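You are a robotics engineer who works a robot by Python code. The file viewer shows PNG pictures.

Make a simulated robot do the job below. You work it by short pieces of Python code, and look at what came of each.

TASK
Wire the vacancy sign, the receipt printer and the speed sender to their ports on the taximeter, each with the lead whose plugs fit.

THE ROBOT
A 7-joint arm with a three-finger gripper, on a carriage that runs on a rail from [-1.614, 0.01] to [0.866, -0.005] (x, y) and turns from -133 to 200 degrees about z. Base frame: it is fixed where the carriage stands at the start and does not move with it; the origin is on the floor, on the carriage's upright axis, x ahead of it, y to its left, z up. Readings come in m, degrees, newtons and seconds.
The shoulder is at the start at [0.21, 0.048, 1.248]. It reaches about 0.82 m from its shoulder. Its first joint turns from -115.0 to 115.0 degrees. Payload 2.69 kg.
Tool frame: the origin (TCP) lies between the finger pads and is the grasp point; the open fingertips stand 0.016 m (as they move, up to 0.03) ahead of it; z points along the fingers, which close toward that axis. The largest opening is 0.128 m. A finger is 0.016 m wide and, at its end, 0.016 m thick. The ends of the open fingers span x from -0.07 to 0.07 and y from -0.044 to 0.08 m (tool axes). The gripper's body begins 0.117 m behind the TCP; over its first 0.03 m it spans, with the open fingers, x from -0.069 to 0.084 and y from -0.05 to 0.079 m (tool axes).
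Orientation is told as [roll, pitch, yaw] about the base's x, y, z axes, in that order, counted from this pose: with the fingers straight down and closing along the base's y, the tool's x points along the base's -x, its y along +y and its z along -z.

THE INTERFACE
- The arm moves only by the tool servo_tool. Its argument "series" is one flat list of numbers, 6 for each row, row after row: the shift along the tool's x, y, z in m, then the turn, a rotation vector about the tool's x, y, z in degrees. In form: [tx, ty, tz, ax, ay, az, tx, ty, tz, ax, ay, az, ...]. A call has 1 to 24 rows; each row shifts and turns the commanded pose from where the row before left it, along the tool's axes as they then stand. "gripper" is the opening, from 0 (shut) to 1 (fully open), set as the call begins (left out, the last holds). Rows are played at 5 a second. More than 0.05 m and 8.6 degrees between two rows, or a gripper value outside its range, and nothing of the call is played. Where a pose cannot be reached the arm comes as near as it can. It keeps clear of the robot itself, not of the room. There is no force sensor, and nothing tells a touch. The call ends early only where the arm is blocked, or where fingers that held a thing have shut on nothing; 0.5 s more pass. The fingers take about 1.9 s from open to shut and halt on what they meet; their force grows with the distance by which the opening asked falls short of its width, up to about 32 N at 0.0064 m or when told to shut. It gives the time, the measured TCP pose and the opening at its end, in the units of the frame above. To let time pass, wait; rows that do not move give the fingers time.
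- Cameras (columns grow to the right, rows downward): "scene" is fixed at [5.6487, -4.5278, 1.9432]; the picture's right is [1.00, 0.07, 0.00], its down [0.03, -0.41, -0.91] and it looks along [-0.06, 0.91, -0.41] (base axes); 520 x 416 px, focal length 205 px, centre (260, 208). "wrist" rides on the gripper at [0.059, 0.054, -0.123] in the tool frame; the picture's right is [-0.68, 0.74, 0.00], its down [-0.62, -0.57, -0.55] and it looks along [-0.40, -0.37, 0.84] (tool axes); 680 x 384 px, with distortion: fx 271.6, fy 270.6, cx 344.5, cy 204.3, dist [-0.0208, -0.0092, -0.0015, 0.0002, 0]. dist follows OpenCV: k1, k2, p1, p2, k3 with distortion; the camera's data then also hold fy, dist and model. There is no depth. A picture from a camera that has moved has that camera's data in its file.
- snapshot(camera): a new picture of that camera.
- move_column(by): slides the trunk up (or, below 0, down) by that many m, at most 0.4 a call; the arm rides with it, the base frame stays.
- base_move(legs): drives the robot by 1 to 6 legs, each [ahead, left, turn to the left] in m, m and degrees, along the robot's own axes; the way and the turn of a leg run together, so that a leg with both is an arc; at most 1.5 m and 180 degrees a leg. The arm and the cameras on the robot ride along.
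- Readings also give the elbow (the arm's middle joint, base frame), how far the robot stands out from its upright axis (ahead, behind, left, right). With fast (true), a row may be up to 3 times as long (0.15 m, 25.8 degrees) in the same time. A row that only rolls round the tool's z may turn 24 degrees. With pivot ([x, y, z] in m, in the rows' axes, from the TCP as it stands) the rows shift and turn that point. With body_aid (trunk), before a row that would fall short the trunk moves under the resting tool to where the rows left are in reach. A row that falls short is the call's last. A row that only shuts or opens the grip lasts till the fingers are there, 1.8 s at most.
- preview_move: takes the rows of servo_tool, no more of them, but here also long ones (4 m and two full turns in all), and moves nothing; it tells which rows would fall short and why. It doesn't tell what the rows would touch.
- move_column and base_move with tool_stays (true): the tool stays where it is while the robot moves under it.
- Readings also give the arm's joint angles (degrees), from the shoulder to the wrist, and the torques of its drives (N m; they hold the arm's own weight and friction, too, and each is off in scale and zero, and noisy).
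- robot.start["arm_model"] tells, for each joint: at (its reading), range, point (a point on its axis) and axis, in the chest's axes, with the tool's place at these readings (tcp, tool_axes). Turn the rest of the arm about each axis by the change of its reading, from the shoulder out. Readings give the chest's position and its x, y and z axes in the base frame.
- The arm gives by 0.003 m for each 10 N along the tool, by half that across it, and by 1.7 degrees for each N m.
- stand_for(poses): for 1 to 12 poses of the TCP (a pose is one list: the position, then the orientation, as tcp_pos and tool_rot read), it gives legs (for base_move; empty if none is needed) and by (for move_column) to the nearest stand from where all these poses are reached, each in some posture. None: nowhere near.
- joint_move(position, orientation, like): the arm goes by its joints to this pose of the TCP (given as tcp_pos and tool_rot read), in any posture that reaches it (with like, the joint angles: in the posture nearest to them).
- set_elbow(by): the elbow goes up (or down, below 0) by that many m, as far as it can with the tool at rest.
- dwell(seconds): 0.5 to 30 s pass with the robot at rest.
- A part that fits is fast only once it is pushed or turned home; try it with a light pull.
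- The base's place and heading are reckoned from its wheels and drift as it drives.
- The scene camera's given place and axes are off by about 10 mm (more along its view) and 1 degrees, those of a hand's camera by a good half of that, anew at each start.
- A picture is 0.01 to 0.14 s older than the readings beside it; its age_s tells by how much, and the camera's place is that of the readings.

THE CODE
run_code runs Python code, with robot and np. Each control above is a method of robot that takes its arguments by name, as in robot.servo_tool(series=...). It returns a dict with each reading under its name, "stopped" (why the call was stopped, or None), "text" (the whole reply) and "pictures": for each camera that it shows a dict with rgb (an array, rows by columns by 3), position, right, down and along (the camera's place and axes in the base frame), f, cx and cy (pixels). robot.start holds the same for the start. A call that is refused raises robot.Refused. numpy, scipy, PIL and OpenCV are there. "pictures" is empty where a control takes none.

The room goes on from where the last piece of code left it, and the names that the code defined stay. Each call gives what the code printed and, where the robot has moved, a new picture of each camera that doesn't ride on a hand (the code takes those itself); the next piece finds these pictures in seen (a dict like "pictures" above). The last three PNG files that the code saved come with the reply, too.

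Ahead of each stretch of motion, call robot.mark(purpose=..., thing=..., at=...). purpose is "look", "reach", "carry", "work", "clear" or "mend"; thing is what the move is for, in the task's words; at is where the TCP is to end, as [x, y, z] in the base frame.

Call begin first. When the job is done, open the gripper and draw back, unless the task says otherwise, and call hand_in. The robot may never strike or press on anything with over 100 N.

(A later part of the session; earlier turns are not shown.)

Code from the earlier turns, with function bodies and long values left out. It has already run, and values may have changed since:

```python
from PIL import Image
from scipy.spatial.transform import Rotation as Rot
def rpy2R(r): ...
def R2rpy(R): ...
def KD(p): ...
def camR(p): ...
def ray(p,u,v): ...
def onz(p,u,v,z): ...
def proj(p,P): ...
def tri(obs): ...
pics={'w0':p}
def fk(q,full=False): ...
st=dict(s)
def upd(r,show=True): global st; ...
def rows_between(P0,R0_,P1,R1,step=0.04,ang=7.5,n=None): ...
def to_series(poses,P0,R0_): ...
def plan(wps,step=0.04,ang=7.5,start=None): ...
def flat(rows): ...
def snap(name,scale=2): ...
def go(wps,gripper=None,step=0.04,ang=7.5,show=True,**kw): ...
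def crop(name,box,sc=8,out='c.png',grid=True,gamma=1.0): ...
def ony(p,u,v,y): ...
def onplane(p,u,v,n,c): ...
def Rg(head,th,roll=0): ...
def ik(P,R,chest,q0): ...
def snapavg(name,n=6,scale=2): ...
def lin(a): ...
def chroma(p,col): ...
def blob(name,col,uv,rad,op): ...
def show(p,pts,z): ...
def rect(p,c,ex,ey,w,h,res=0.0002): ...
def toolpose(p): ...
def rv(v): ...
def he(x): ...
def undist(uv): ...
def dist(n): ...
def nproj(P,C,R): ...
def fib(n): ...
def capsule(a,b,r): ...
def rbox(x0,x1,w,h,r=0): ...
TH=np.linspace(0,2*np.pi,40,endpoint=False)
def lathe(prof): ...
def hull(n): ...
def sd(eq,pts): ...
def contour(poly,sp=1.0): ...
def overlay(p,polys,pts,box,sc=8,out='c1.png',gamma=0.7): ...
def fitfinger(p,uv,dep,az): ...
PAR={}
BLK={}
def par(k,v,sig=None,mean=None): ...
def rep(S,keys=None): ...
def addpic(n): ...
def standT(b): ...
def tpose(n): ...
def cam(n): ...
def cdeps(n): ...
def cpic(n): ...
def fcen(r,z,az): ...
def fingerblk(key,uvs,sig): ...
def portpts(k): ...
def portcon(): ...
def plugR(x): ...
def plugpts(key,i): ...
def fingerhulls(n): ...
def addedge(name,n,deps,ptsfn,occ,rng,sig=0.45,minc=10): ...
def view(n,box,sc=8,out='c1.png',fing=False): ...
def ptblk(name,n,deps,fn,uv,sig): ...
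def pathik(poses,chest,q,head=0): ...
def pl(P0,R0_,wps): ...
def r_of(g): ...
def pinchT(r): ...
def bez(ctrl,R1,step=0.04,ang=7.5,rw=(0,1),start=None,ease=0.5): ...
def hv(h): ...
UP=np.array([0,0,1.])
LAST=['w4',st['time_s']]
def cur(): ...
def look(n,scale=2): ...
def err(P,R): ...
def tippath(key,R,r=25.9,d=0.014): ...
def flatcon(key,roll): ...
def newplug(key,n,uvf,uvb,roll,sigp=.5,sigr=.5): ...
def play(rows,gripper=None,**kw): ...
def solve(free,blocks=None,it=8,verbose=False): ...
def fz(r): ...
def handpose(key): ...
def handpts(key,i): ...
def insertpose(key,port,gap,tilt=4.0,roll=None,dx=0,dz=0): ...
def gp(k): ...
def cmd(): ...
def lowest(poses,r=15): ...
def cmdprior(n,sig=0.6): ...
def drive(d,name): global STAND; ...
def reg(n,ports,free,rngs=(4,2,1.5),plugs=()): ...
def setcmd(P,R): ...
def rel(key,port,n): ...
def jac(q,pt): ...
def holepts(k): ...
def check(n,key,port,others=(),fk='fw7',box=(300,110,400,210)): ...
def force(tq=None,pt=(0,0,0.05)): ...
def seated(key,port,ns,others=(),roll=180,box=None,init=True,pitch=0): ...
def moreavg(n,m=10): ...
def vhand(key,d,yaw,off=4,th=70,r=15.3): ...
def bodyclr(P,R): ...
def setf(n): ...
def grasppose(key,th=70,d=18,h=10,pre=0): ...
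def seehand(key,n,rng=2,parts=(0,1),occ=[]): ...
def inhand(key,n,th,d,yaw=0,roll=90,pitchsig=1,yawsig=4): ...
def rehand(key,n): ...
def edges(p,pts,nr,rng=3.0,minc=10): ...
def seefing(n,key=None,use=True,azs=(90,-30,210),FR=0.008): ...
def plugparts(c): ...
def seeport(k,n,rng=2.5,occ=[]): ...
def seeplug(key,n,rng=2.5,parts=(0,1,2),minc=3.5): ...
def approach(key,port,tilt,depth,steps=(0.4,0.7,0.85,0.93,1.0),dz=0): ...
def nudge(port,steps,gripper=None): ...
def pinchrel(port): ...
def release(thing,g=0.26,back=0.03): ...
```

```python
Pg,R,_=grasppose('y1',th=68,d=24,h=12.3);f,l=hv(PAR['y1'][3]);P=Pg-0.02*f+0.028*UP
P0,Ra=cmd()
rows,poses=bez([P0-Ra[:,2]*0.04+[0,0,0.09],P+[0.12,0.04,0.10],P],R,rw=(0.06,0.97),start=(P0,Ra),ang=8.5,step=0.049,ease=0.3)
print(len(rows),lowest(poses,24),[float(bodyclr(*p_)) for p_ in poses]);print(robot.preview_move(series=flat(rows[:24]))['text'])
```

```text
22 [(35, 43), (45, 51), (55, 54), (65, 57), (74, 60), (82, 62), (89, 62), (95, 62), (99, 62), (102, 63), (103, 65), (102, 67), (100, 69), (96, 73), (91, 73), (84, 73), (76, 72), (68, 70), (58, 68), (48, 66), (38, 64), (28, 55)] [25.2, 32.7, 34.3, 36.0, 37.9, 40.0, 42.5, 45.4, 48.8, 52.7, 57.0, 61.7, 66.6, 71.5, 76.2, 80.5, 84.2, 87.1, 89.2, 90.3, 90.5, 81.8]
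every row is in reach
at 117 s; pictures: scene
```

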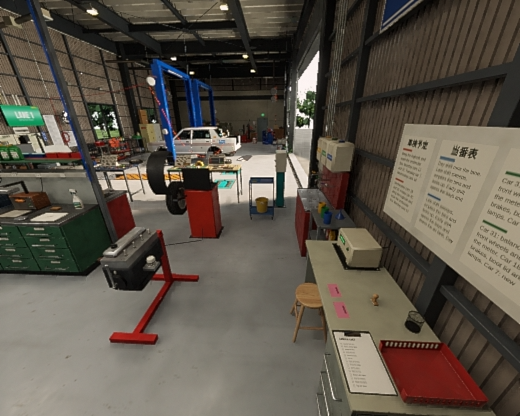

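```python
robot.mark(purpose='reach',thing='yellow lead, first plug',at=[float(a) for a in Pg])
play(rows,gripper=0.22)
look('w28');setf('w28');err(*cmd());print(st['stands out'],st['elbow'])
S=reg('w28',[],['vw28'],(3,1.5),plugs=('y1','y2'));rep(S);err(*cmd())
view('w28',(200,90,380,230),6,'c1.png')
```

```text
{'stopped': None, 'time_s': 121.6, 'tcp_pos': [0.1981, 0.3766, 0.9077], 'tool_rot': [68.1, 0.2, 113.8], 'finger_gap': 0.0285, 'joint angles': [-38.6, -64.9, 65.8, 92.3, 46.7, 87.3, -92.8], 'joint torques': [-0.43, 0.15, -14.84, -3.71, 0.93, 1.68, -0.08], 'chest position': [0.3457, -0.0018, 1.1308]}
noise 1.0818540226959146
pose err mm [-0.37 -0.64 -0.37] deg [-0.17 -0.07  0.04]
[0.731, 2.171, 0.537, 0.219] [0.4631, 0.3645, 1.2152]
vw28 [-0.54, 0.1, -0.55, -0.02, 0.01, -0.1] ± [0.22, 0.11, 0.21, 0.09, 0.09, 0.08]
pose err mm [-0.91 -0.54 -0.91] deg [-0.19 -0.06 -0.06]
at 122 s; pictures: scene, w28.png, c1.png
```

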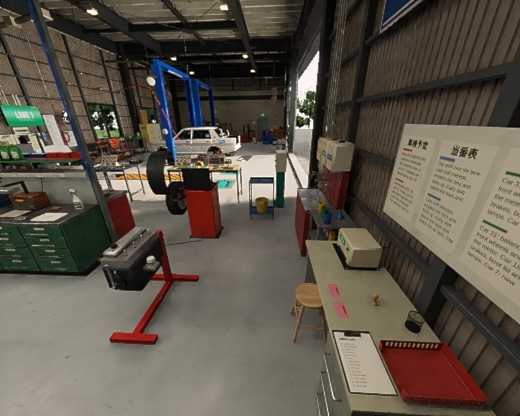

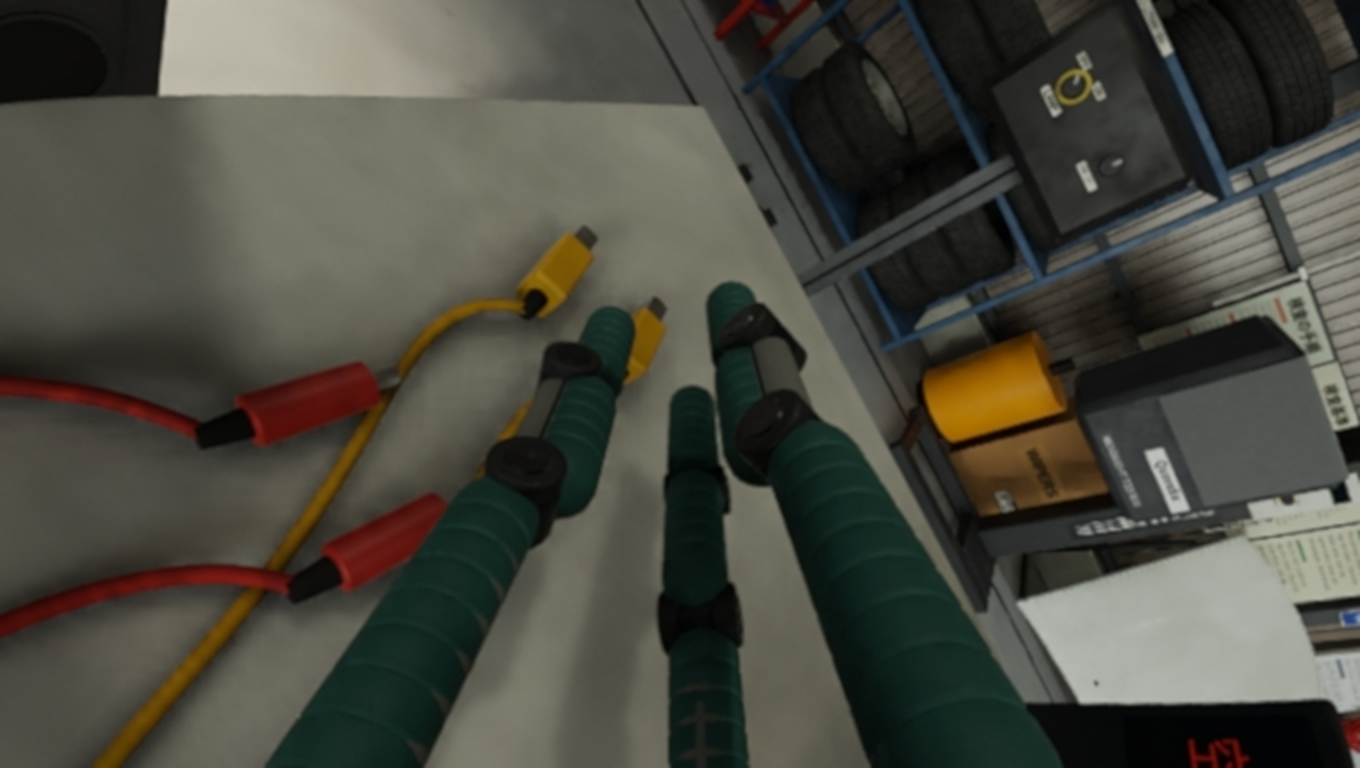

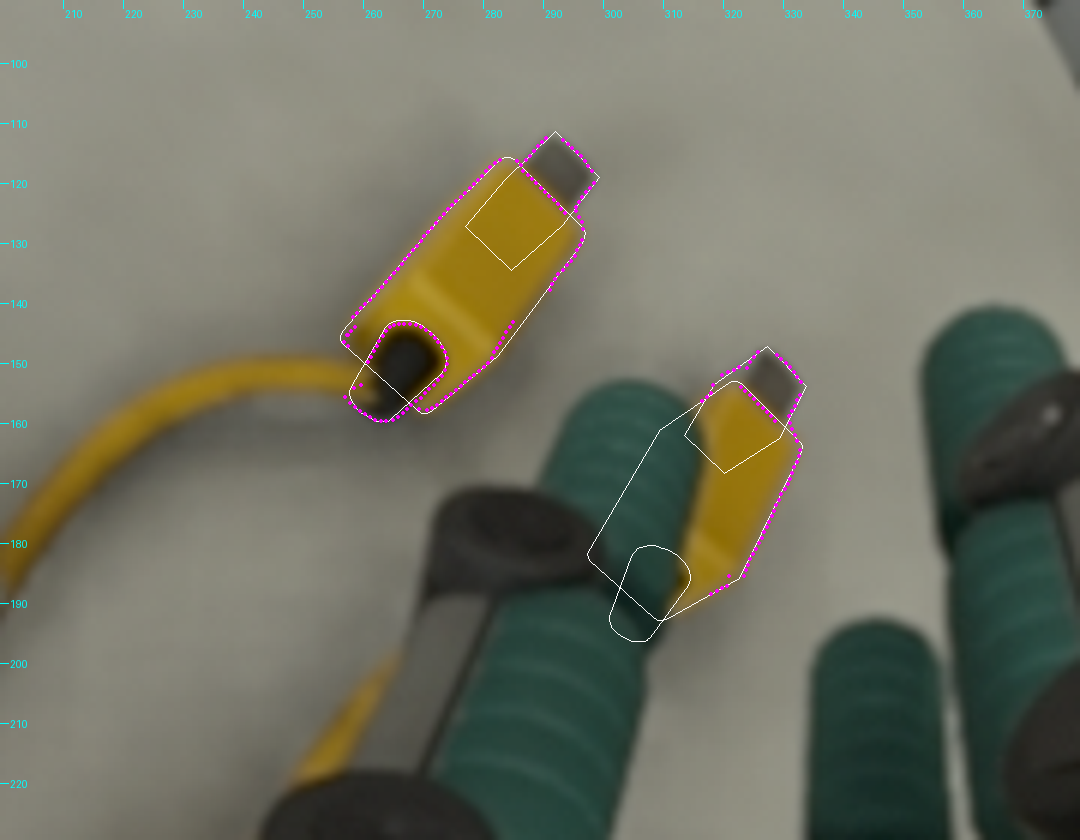

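```python
def descend(key,th,d,h,g=None,pre=0):
    P,R,_=grasppose(key,th=th,d=d,h=h,pre=pre);f,l=hv(PAR[key][3]);bias=(cur()[0]-cmd()[0])*0.8
    rows,poses=bez([P-bias-0.004*f+0.02*UP,P-bias+0.008*UP,P-bias],R,rw=(0,.6),start=cmd(),step=0.012,ang=5)
    play(rows,gripper=g);return P,R
P,R=descend('y1',68,24.3,11.8)
play([[0]*6],gripper=0.0)
look('w29',0);setf('w29');S=reg('w29',[],['vw29'],(3,1.5),plugs=('y2',));err(*cmd());err(P,R)
inhand('yA','w29',68,24.3,0,yawsig=1);view('w29',(300,130,380,210),11,'c1.png',True)
```

```text
{'stopped': None, 'time_s': 122.7, 'tcp_pos': [0.1815, 0.3699, 0.88], 'tool_rot': [68.1, 0.3, 113.7], 'finger_gap': 0.0285, 'joint angles': [-39.8, -66.1, 70.2, 91.2, 50.8, 85.2, -95.1], 'joint torques': [-0.23, 0.23, -15.31, -3.83, 0.86, 1.68, -0.09], 'chest position': [0.3455, -0.0016, 1.1308]}
{'stopped': None, 'time_s': 127.9, 'tcp_pos': [0.1816, 0.3698, 0.8801], 'tool_rot': [68.1, 0.3, 113.7], 'finger_gap': 0.0166, 'joint angles': [-39.8, -66.1, 70.2, 91.3, 50.9, 85.1, -95.1], 'joint torques': [-0.86, 0.61, -14.82, -4.14, 0.67, 1.72, -0.09], 'chest position': [0.3455, -0.0016, 1.1308]}
noise 0.7897722881000124
pose err mm [ 0.64 -0.51 -0.41] deg [-0.24 -0.15 -0.23]
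pose err mm [ 1.37 -0.08  0.32] deg [-0.24 -0.15 -0.23]
prior [24.3   0.   -3.42  0.    0.   90.  ]
yA [26.73, 1.18, -3.42, 2.47, -1.19, 88.26] ± [0.35, 0.14, 0.28, 0.23, 0.52, 0.79]
at 129 s; pictures: scene, c1.png
```

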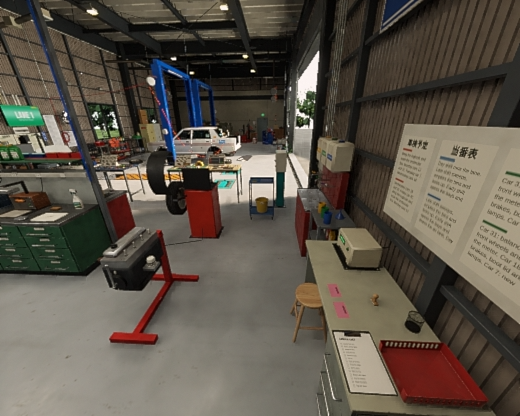

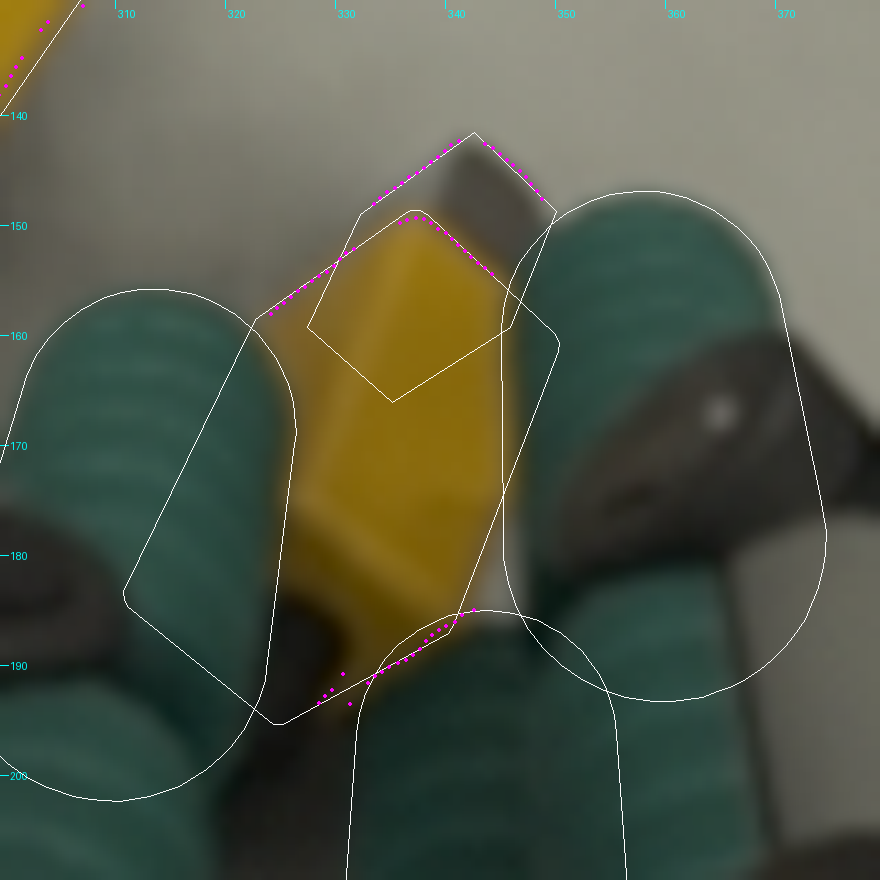

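```python
old=pics['w29']['avg'].copy();moreavg('w29',8);print(np.abs(old-pics['w29']['avg'])[135:200,320:350].max())
seefing('w29',use=False,azs=(90,-30))
for k in [k for k in BLK if k.startswith('yA|')]: del BLK[k]
for rng in (2,1.5):
    seeplug('y2','w29',rng);seeplug('y2','w28',rng);seeplug('y1','w28',rng);seehand('yA','w29',rng)
    S=solve(['vw28','vw29','dy','y1','y2','yA'])
rep(S);err(P,R)
view('w29',(250,70,380,210),8,'c1.png',True)
```

```text
6.0
w29 90 [ 0.02 -0.08] 37 0.05 0.19
w29 -30 [-0.1  -0.18] 52 0.17 0.31
vw28 [-0.64, 0.1, -0.6, -0.01, 0.01, -0.04] ± [0.25, 0.12, 0.23, 0.09, 0.09, 0.08]
vw29 [0.59, -0.11, -0.63, -0.0, -0.05, -0.07] ± [0.32, 0.11, 0.29, 0.1, 0.1, 0.09]
dy [27.35, 17.55, 13.74, 12.23, 11.88, 7.84, 10.38] ± [0.1, 0.06, 0.04, 0.18, 0.26, 0.11, 0.12]
y1 [139.35, 351.32, 858.99, 203.9, -0.11, 90.17] ± [0.11, 0.04, 0.07, 0.15, 0.17, 0.22]
y2 [155.51, 314.78, 859.13, 203.49, -0.31, 89.69] ± [0.11, 0.05, 0.09, 0.1, 0.2, 0.18]
yA [26.62, 1.14, -3.35, 2.35, -1.13, 88.08] ± [0.37, 0.14, 0.29, 0.25, 0.54, 0.78]
pose err mm [ 1.31 -0.07  0.33] deg [-0.22 -0.14 -0.16]
at 133 s; pictures: c1.png
```

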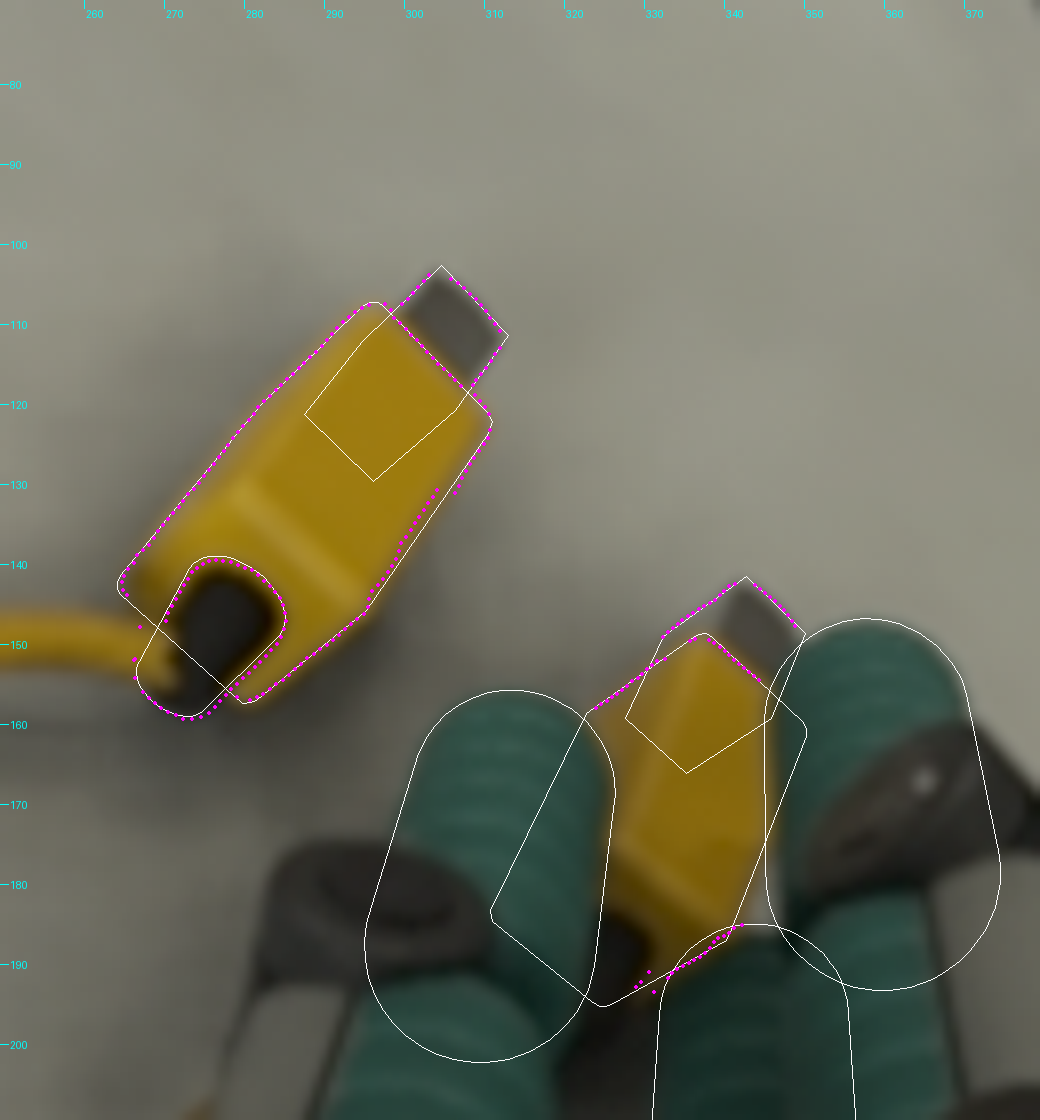

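```python
PAR['yA'][5]=89.3
for t in (8,9,10,11): P,R=insertpose('yA','speed',0,tilt=t);print(t,bodyclr(P,R),np.round(P+R@[-.069,-.025,-.117],3))
P,R=insertpose('yA','speed',25,tilt=10,dz=2)
P0=cmd()[0]
rows,poses=bez([P0+[0,0.005,0.07],P0+[0.06,0.11,0.08],P+[-0.03,-0.05,0.035],P],R,rw=(0.06,.95),start=cmd(),ang=8.5,ease=.3)
print(P,len(rows),lowest(poses),[float(bodyclr(*p_)) for p_ in poses]);print(robot.preview_move(series=flat(rows[:24]))['text'])
```

```text
8 5.1 [0.493 0.47  0.857]
9 8.3 [0.493 0.47  0.86 ]
10 11.5 [0.493 0.469 0.863]
11 14.8 [0.493 0.469 0.866]
[0.47162738 0.57376216 0.90770472] 22 [(14, 36), (23, 43), (33, 44), (41, 44), (49, 43), (56, 43), (62, 41), (67, 40), (71, 36), (73, 32), (74, 29), (74, 27), (72, 26), (70, 27), (66, 28), (62, 31), (58, 33), (53, 34), (47, 35), (42, 37), (37, 35), (32, 31)] [63.0, 69.1, 66.6, 63.0, 58.3, 52.7, 46.5, 40.0, 33.5, 27.3, 21.8, 17.2, 13.6, 11.3, 10.1, 10.1, 11.2, 13.1, 15.6, 18.6, 18.1, 13.5]
every row is in reach
at 135 s; pictures: scene
```

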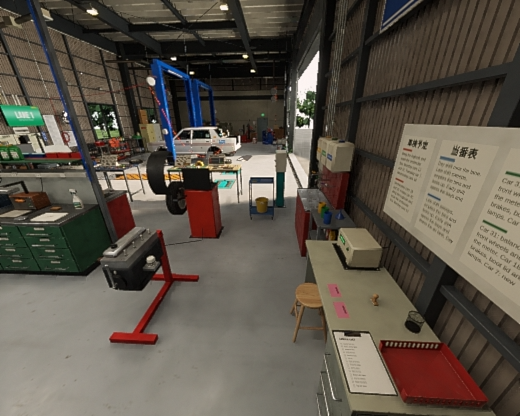

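```python
from scipy.special import comb
def bez(ctrl,R1,step=0.04,ang=7.5,rw=(0,1),start=None,ease=0.5,elp=1.0):
    P0,Ra=start or cmd();C=np.array([P0]+[np.array(c,float) for c in ctrl]);m=len(C)-1
    e0,e1=[Rot.from_matrix(a).as_euler('ZYZ') for a in (Ra,R1)];de=(e1-e0+np.pi)%(2*np.pi)-np.pi
    def ro(a):
        b=np.clip((a-rw[0])/(rw[1]-rw[0]),0,1);return Rot.from_euler('ZYZ',e0+de*[b,b**elp,b]).as_matrix()
    for n in range(2,80):
        u=np.arange(1,n+1)/n;t=(1-ease)*u+ease*(3*u**2-2*u**3)
        poses=[(sum(comb(m,i)*a**i*(1-a)**(m-i)*C[i] for i in range(m+1)),ro(a)) for a in t]
        rows=np.array(to_series(poses,P0,Ra))
        if np.linalg.norm(rows[:,:3],axis=1).max()<=step and np.linalg.norm(rows[:,3:],axis=1).max()<=ang: return rows.tolist(),poses
def clr(poses):
    B=np.array([[0.052*np.cos(a)+0.024*np.cos(t),0.052*np.sin(a)+0.024*np.sin(t),-.117] for a in np.radians([90,-30,210]) for t in TH])
    return [int(1000*((P+B@R.T)[:,2].min()-.85)) for P,R in poses]
P,R=insertpose('yA','speed',25,tilt=10,dz=2)
rows,poses=bez([P0+[0,0.005,0.06],P0+[0.06,0.11,0.06],P+[-0.03,-0.05,0.03],P],R,rw=(0.06,.97),ang=8.5,ease=.3,elp=2)
print(len(rows),clr(poses),[a for a,b in lowest(poses)]);t=robot.preview_move(series=flat(rows[:24]))['text'];print(t)
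if 'every row' in t and min(clr(poses))>10:
    robot.mark(purpose='carry',thing='yellow lead, first plug, to the taximeter SPEED port',at=[float(a) for a in insertpose('yA','speed',0,tilt=10)[0]])
    play(rows)
    check('w30','yA','speed',('vac',),fk='fw29',box=(295,95,400,200))
    Image.fromarray(pics['w30']['rgb']).resize((1360,768),Image.LANCZOS).save('w30.png')
    rehand('yA','w30');rel('yA','speed','w30')
```

```text
23 [34, 41, 45, 48, 51, 53, 55, 55, 55, 54, 53, 51, 49, 46, 43, 40, 37, 33, 29, 26, 22, 18, 15] [12, 19, 26, 31, 36, 41, 45, 48, 50, 52, 53, 53, 53, 53, 52, 50, 48, 46, 44, 42, 39, 36, 32]
every row is in reach
{'stopped': None, 'time_s': 142.5, 'tcp_pos': [0.472, 0.5728, 0.9065], 'tool_rot': [-26.0, 77.4, -92.9], 'finger_gap': 0.0166, 'joint angles': [-26.9, -54.9, 69.9, 125.4, 112.5, 112.0, -38.9], 'joint torques': [-1.4, 0.44, -14.19, -2.5, -0.04, 1.32, -0.22], 'chest position': [0.3453, -0.0017, 1.1308]}
noise 1.8059697331382492
vw30 [1.04, 0.09, 0.43, -0.02, -0.05, -0.05] ± [0.16, 0.31, 0.19, 0.09, 0.04, 0.04]
pose err mm [ 0.28 -0.85 -1.09] deg [-0.36 -0.04  0.39]
tip right/depth/up [ -0.11 -26.06   0.53] yaw,pitch,roll [  0.4  10.4 180. ]
yA [26.58, 1.02, -3.28, 2.22, -1.26, 85.89] ± [0.27, 0.14, 0.29, 0.34, 0.73, 0.8]
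tip right/depth/up [-1.000e-02 -2.613e+01  3.900e-01] yaw,pitch,roll [  0.3  10.5 176.5]
at 143 s; pictures: scene, c1.png, w30.png
```

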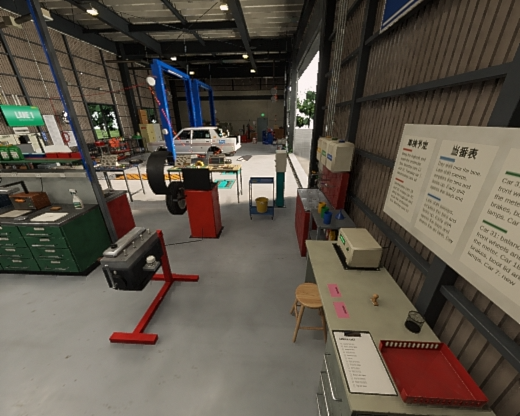

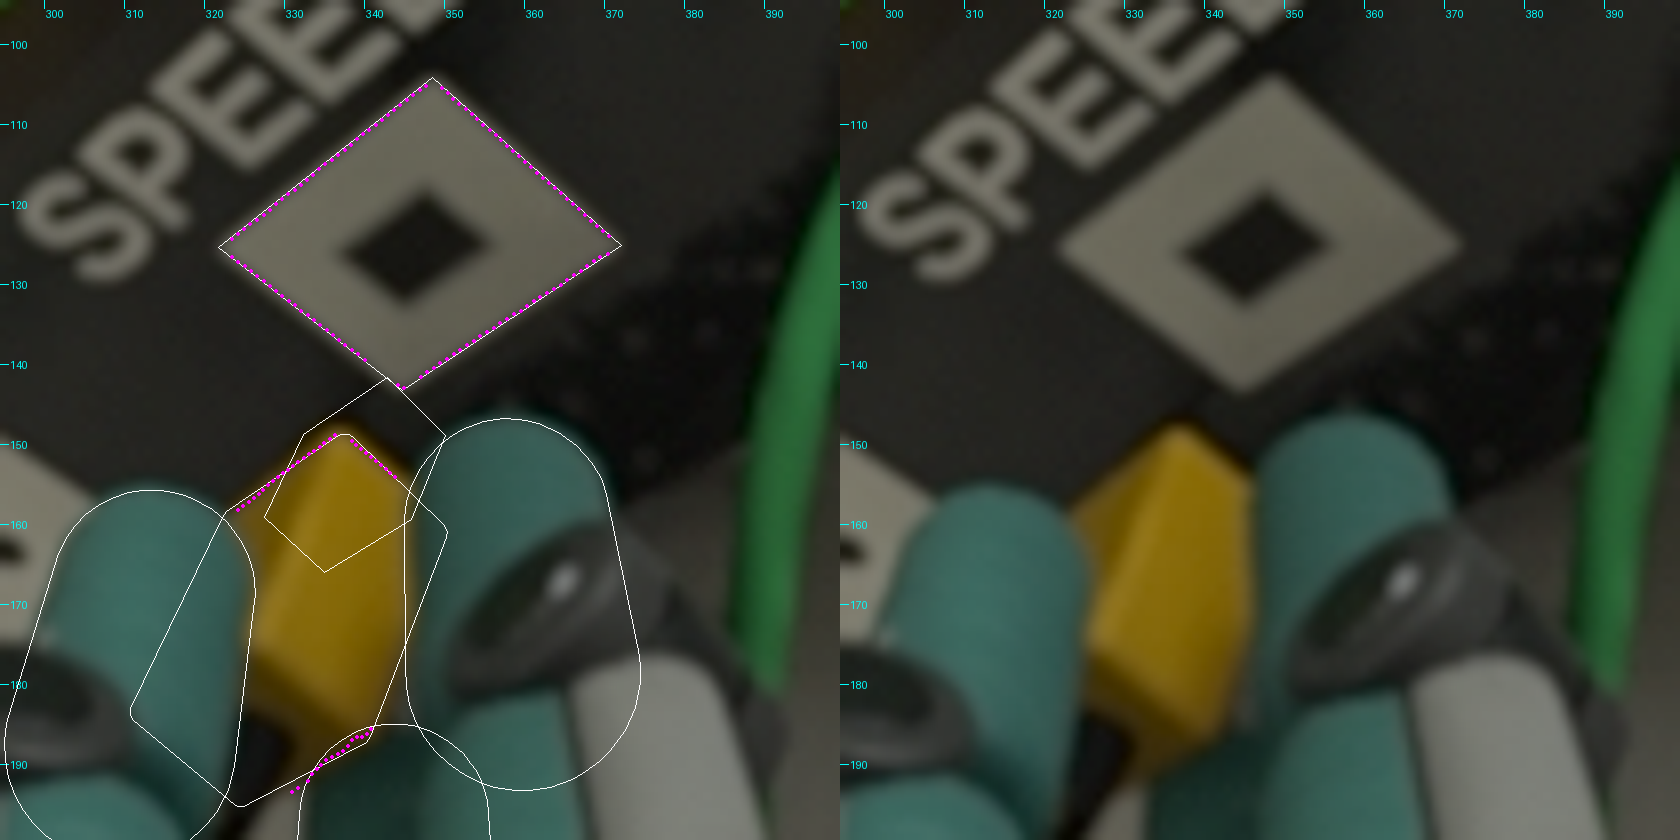

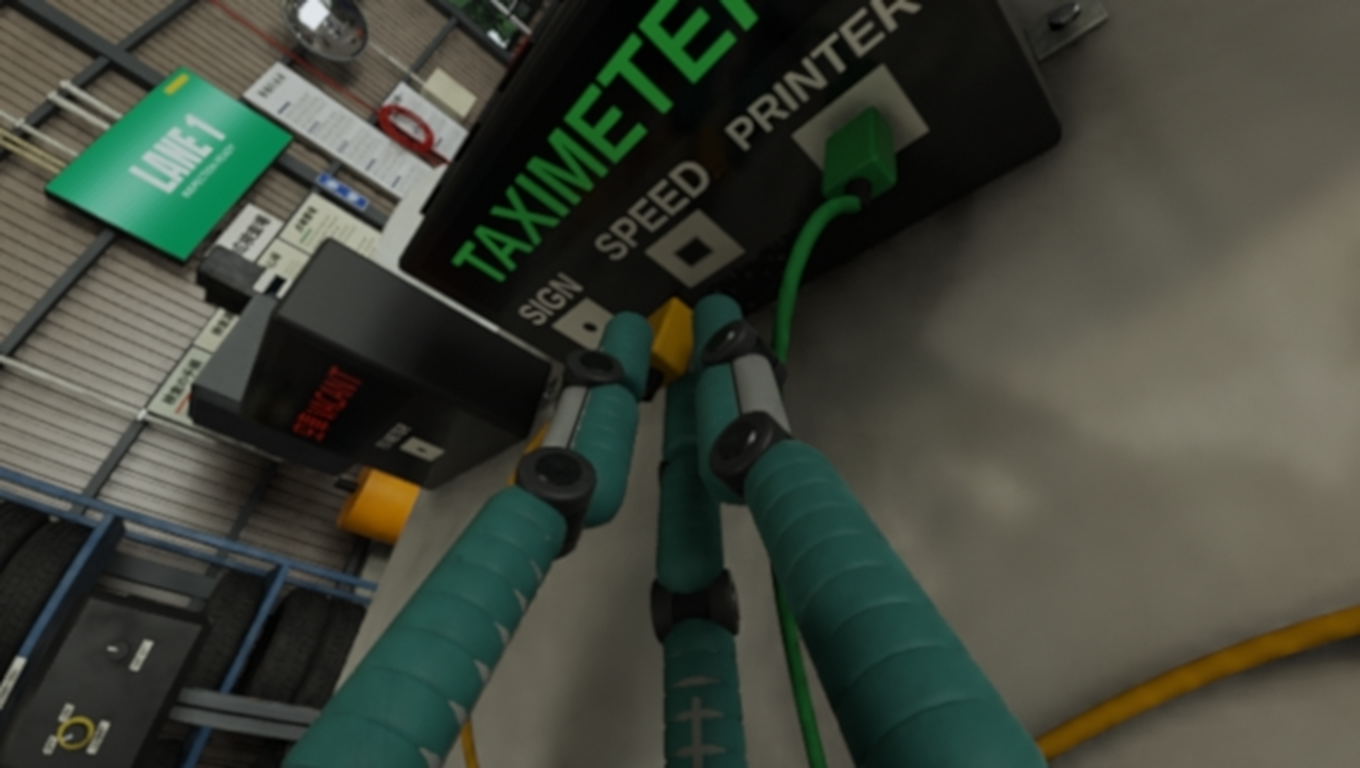

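```python
PAR['yA'][5]=89
TQ0=np.array(st['joint torques'])+[0.4,0,-0.5,-0.3,0,0,0]
robot.mark(purpose='work',thing='yellow plug into the taximeter SPEED port',at=[float(a) for a in insertpose('yA','speed',-12,tilt=9)[0]])
def approach(key,port,tilt,depth,dz=0):
    Pa,Ra=cur();Pc,Rc=cmd();dP=(Pc-Pa)*0.8;dR=Rc@Ra.T;g0=-rel(key,port,LAST[0])[1];poses=[]
    for g in (g0*0.6,g0*0.28,2.0,-depth*0.3,-depth*0.65,-depth):
        P,R=insertpose(key,port,g,tilt=tilt,dz=dz+min(g,0)*0.012*tilt,dx=min(g,0)*0.03);poses.append((P+dP,dR@R))
    print('body clearance',clr([(P,R)]));return play(to_series(poses,Pc,Rc))
approach('yA','speed',9,9)
check('w31','yA','speed',('vac',),fk='fw29');force();pinchrel('speed')
```

```text
tip right/depth/up [-1.000e-02 -2.613e+01  3.900e-01] yaw,pitch,roll [  0.3  10.5 179.6]
body clearance [8]
{'stopped': None, 'time_s': 145.2, 'tcp_pos': [0.4711, 0.6026, 0.9032], 'tool_rot': [-29.5, 78.7, -96.6], 'finger_gap': 0.0166, 'joint angles': [-30.8, -50.7, 71.6, 119.0, 113.9, 108.3, -34.6], 'joint torques': [-2.0, 1.62, -16.0, -6.14, 1.04, 2.16, -0.13], 'chest position': [0.3472, -0.0032, 1.1287]}
noise 2.4639941193021393
vw31 [0.78, 0.49, 0.37, -0.0, -0.02, 0.06] ± [0.26, 0.37, 0.21, 0.1, 0.04, 0.05]
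pose err mm [-0.29 -4.75 -0.77] deg [-0.49  0.27  0.68]
tip right/depth/up [-1.09  4.79 -0.88] yaw,pitch,roll [   0.3    9.1 -179.7]
force by hand [-0.4 11.2 -1.4] [6.7]
pinch right/depth/up [  2.99 -33.46   5.2 ] body 7.1
at 146 s; pictures: scene, c1.png
```

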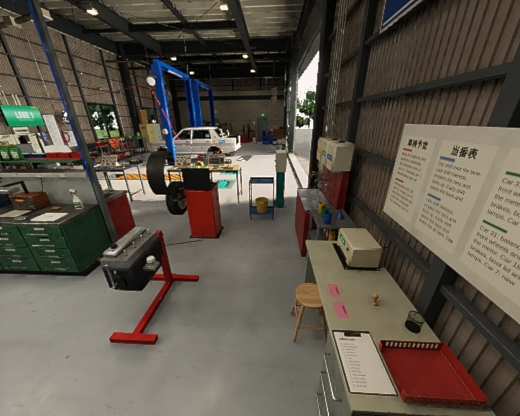

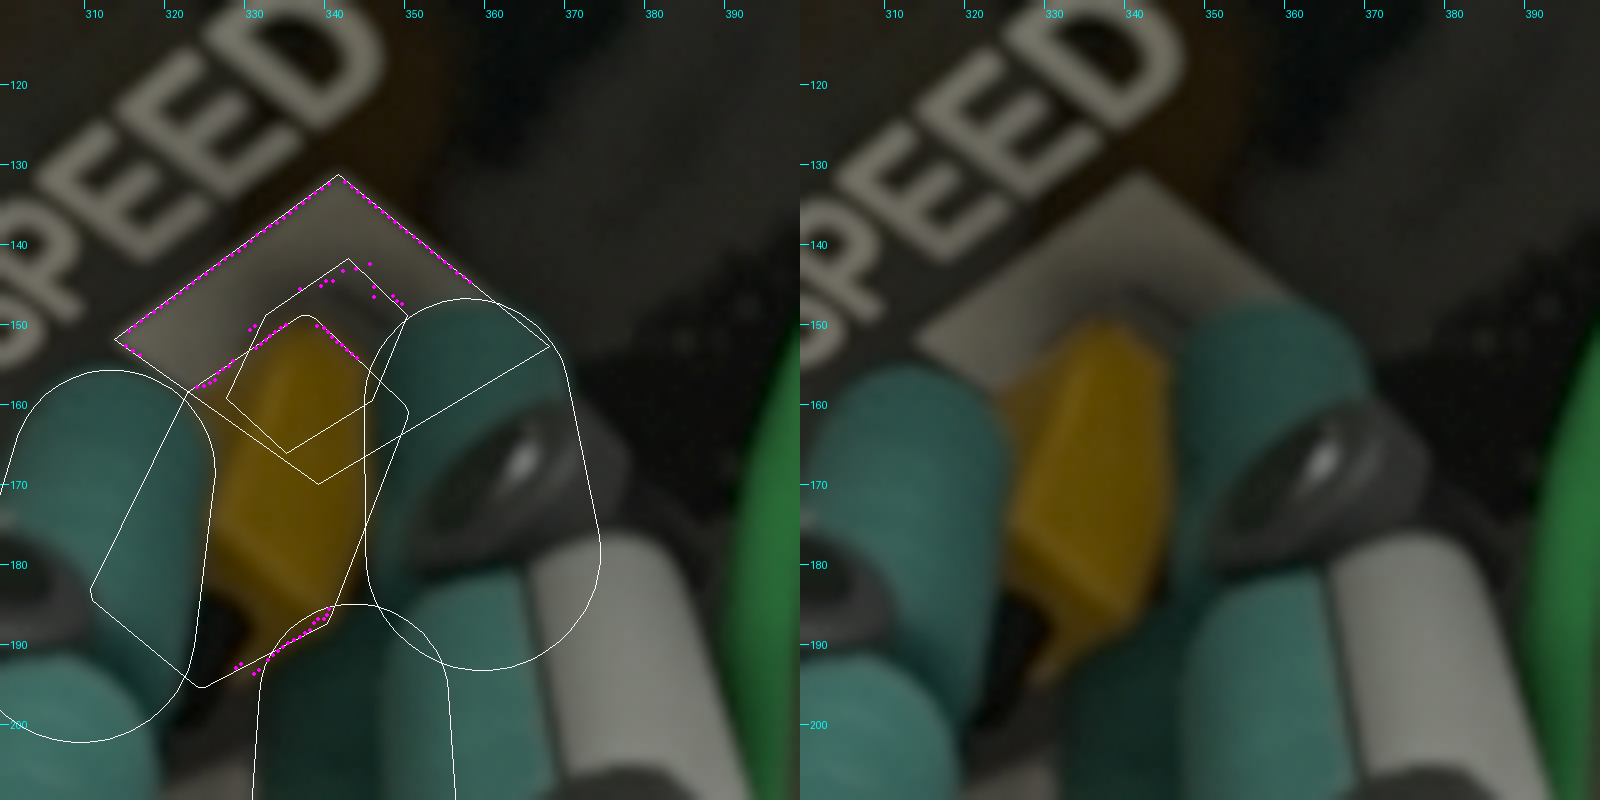

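```python
nudge('speed',[(0.4,1.5,-2.4,.8),(0.3,3,-2.4,.8),(0.2,5,-1.2),(0,5.5,-0.5)])
check('w32','yA','speed',('vac',),fk='fw29');force();pinchrel('speed')
```

```text
{'stopped': None, 'time_s': 149.3, 'tcp_pos': [0.4721, 0.6133, 0.8999], 'tool_rot': [-29.3, 78.0, -96.1], 'finger_gap': 0.0166, 'joint angles': [-32.7, -48.1, 71.9, 116.9, 114.7, 105.0, -31.8], 'joint torques': [-2.69, 2.34, -14.9, -7.44, 2.69, 1.85, -0.05], 'chest position': [0.347, -0.0053, 1.1279]}
noise 1.67096578959765
vw32 [0.29, -0.24, -0.36, -0.01, 0.0, 0.03] ± [0.3, 0.38, 0.21, 0.1, 0.04, 0.05]
pose err mm [ -1.04 -11.18   1.49] deg [0.43 0.3  0.89]
tip right/depth/up [-1.13 13.26 -5.25] yaw,pitch,roll [   0.6    9.8 -179.7]
force by hand [-0.6 22.6 -8.4] [8.]
pinch right/depth/up [  3.1  -24.9    1.28] body 4.9
at 150 s; pictures: scene, c1.png
```

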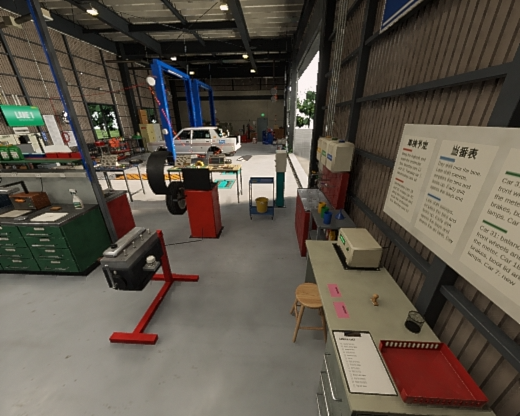

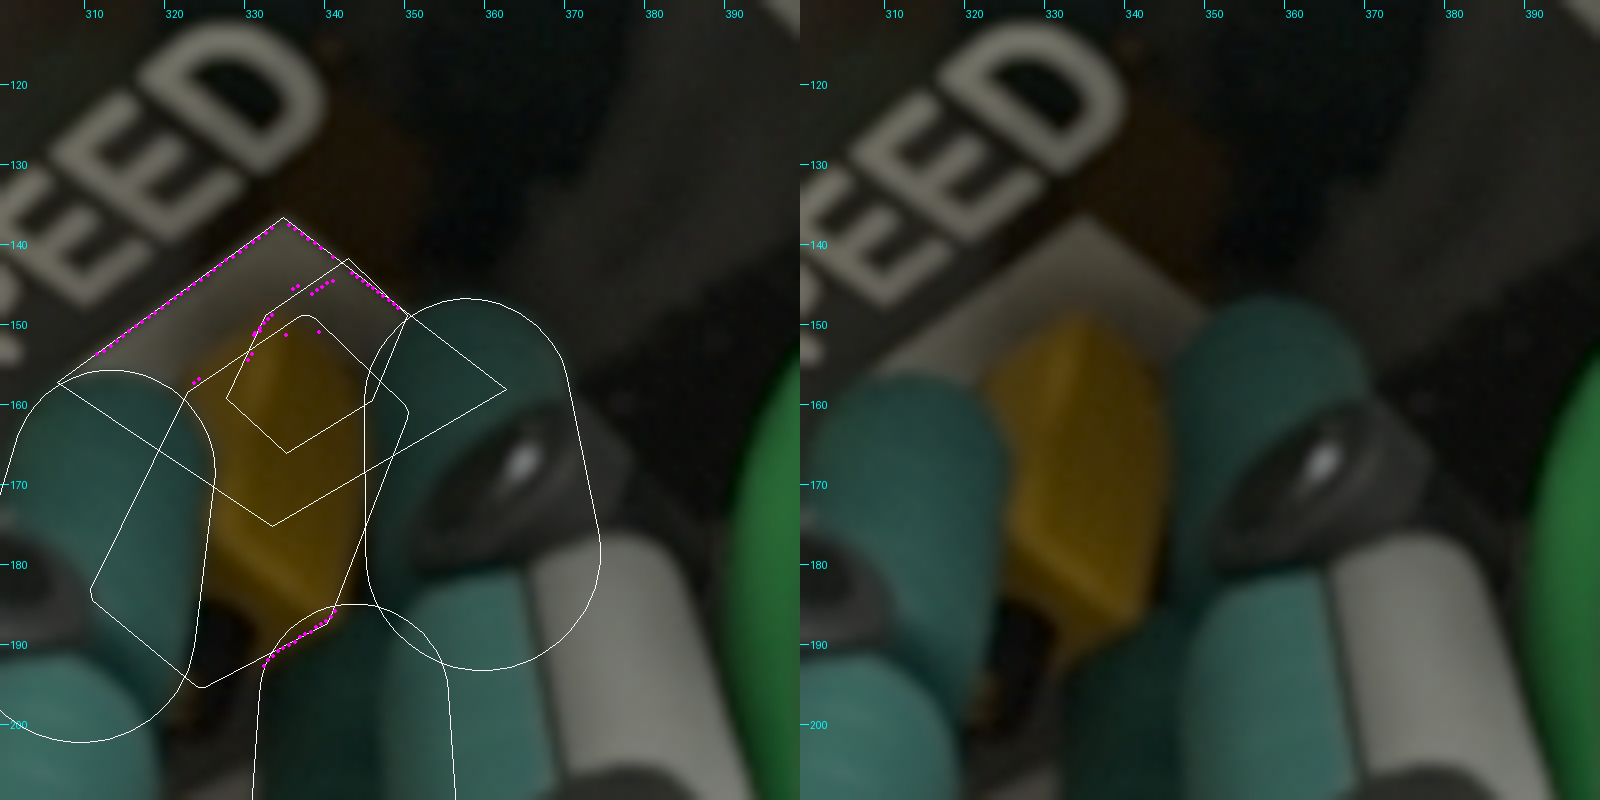

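```python
nudge('speed',[(-0.3,-6,0.6),(-0.3,-5,0.5),(0,-3,0)])
check('w33','yA','speed',('vac',),fk='fw29');force();pinchrel('speed')
```

```text
{'stopped': None, 'time_s': 153.1, 'tcp_pos': [0.4701, 0.6116, 0.901], 'tool_rot': [-28.5, 77.9, -96.1], 'finger_gap': 0.0166, 'joint angles': [-32.4, -49.3, 71.5, 118.3, 115.5, 106.7, -33.2], 'joint torques': [1.82, 0.81, -11.81, -0.76, 0.0, 0.64, -0.16], 'chest position': [0.3461, -0.0013, 1.1293]}
noise 2.4587834144047798
vw33 [1.24, 0.52, -0.32, -0.01, 0.01, 0.01] ± [0.3, 0.38, 0.21, 0.1, 0.04, 0.05]
pose err mm [-1.26  2.53  0.5 ] deg [0.37 0.1  0.05]
tip right/depth/up [-1.15 13.28 -5.28] yaw,pitch,roll [  -0.3    9.9 -179.9]
force by hand [ 2.8 -7.8 -1.3] [8.2]
pinch right/depth/up [  2.49 -24.93   1.31] body 5.2
at 154 s; pictures: scene, c1.png
```

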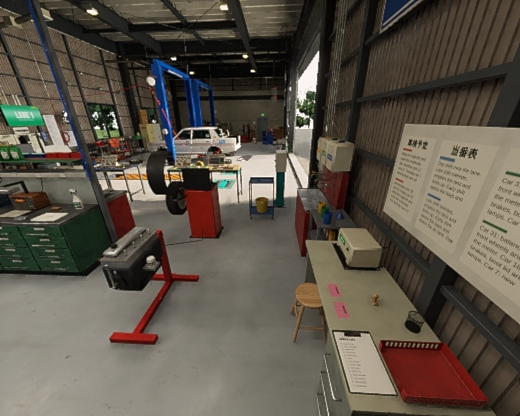

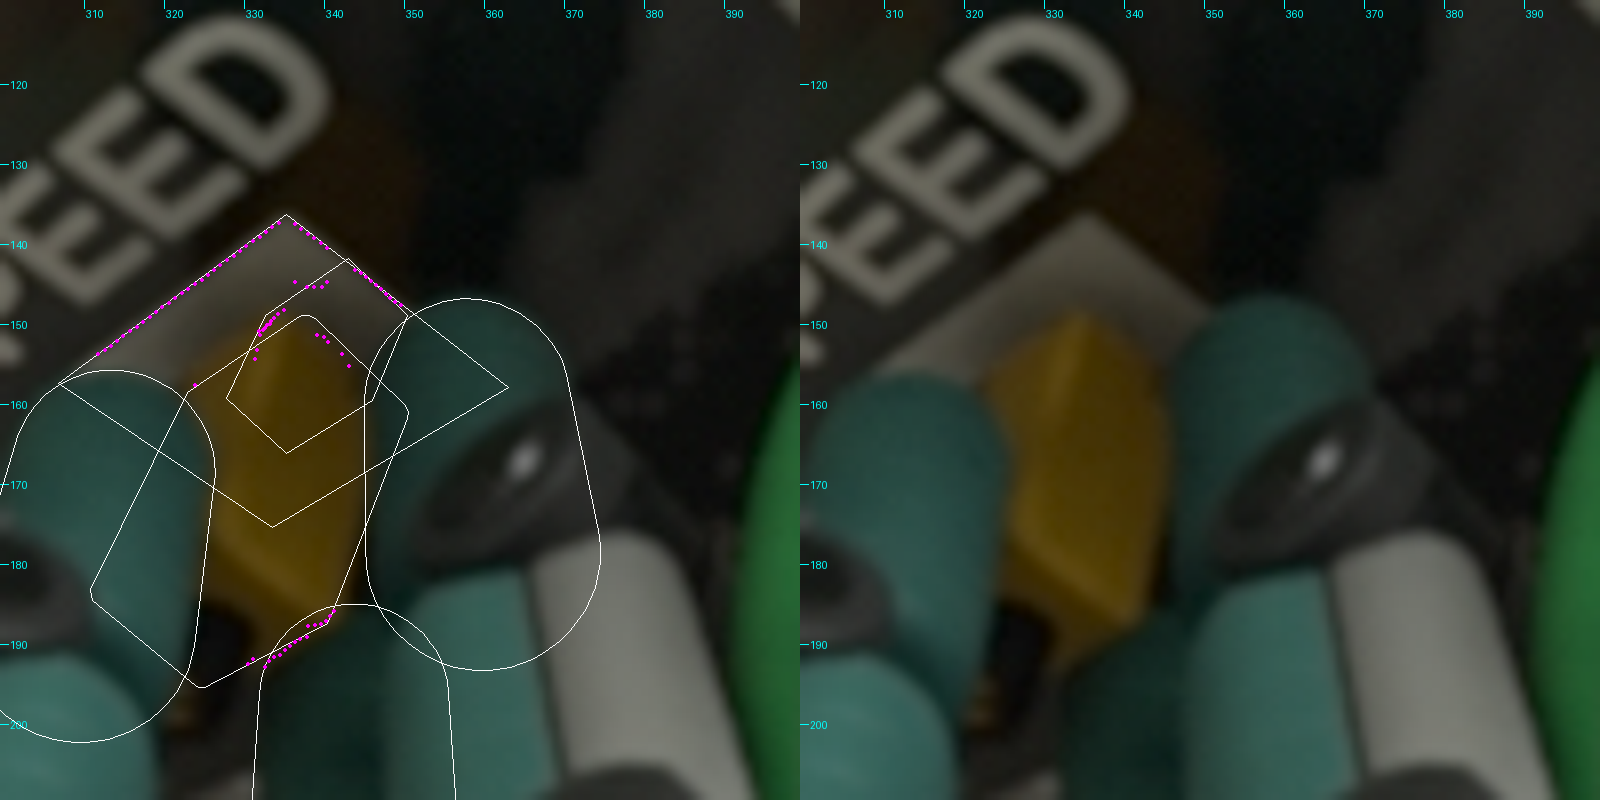

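```python
release('yellow plug in the taximeter',g=0.24)
look('w34');moreavg('w34',6);setf('w34')
seated('yS','speed',['w34'],('vac',),pitch=2);err(*cmd())
import shutil;shutil.copy('c1.png','c2.png')
seated('gT','prn',['w27','w30','w34'],(),pitch=2)
```

```text
{'stopped': None, 'time_s': 155.9, 'tcp_pos': [0.4836, 0.5816, 0.9057], 'tool_rot': [-27.7, 77.5, -95.3], 'finger_gap': 0.0307, 'joint angles': [-27.7, -52.3, 69.9, 123.8, 112.3, 110.2, -37.1], 'joint torques': [-0.76, 0.67, -13.83, -3.16, -0.21, 1.42, -0.09], 'chest position': [0.3464, -0.0015, 1.1293]}
noise 0.9883684274044534
yS shoulder gap -0.04 ± 0.33 right -0.08 up -0.03 yaw,pitch,roll [ -0.7  -0.3 177.7]
pose err mm [-0.04 -0.54 -0.87] deg [-0.11 -0.   -0.06]
gT shoulder gap 0.74 ± 0.18 right 0.13 up -0.11 yaw,pitch,roll [ -0.4   2.9 177.7]
at 156 s; pictures: scene, w34.png, c2.png, c1.png
```

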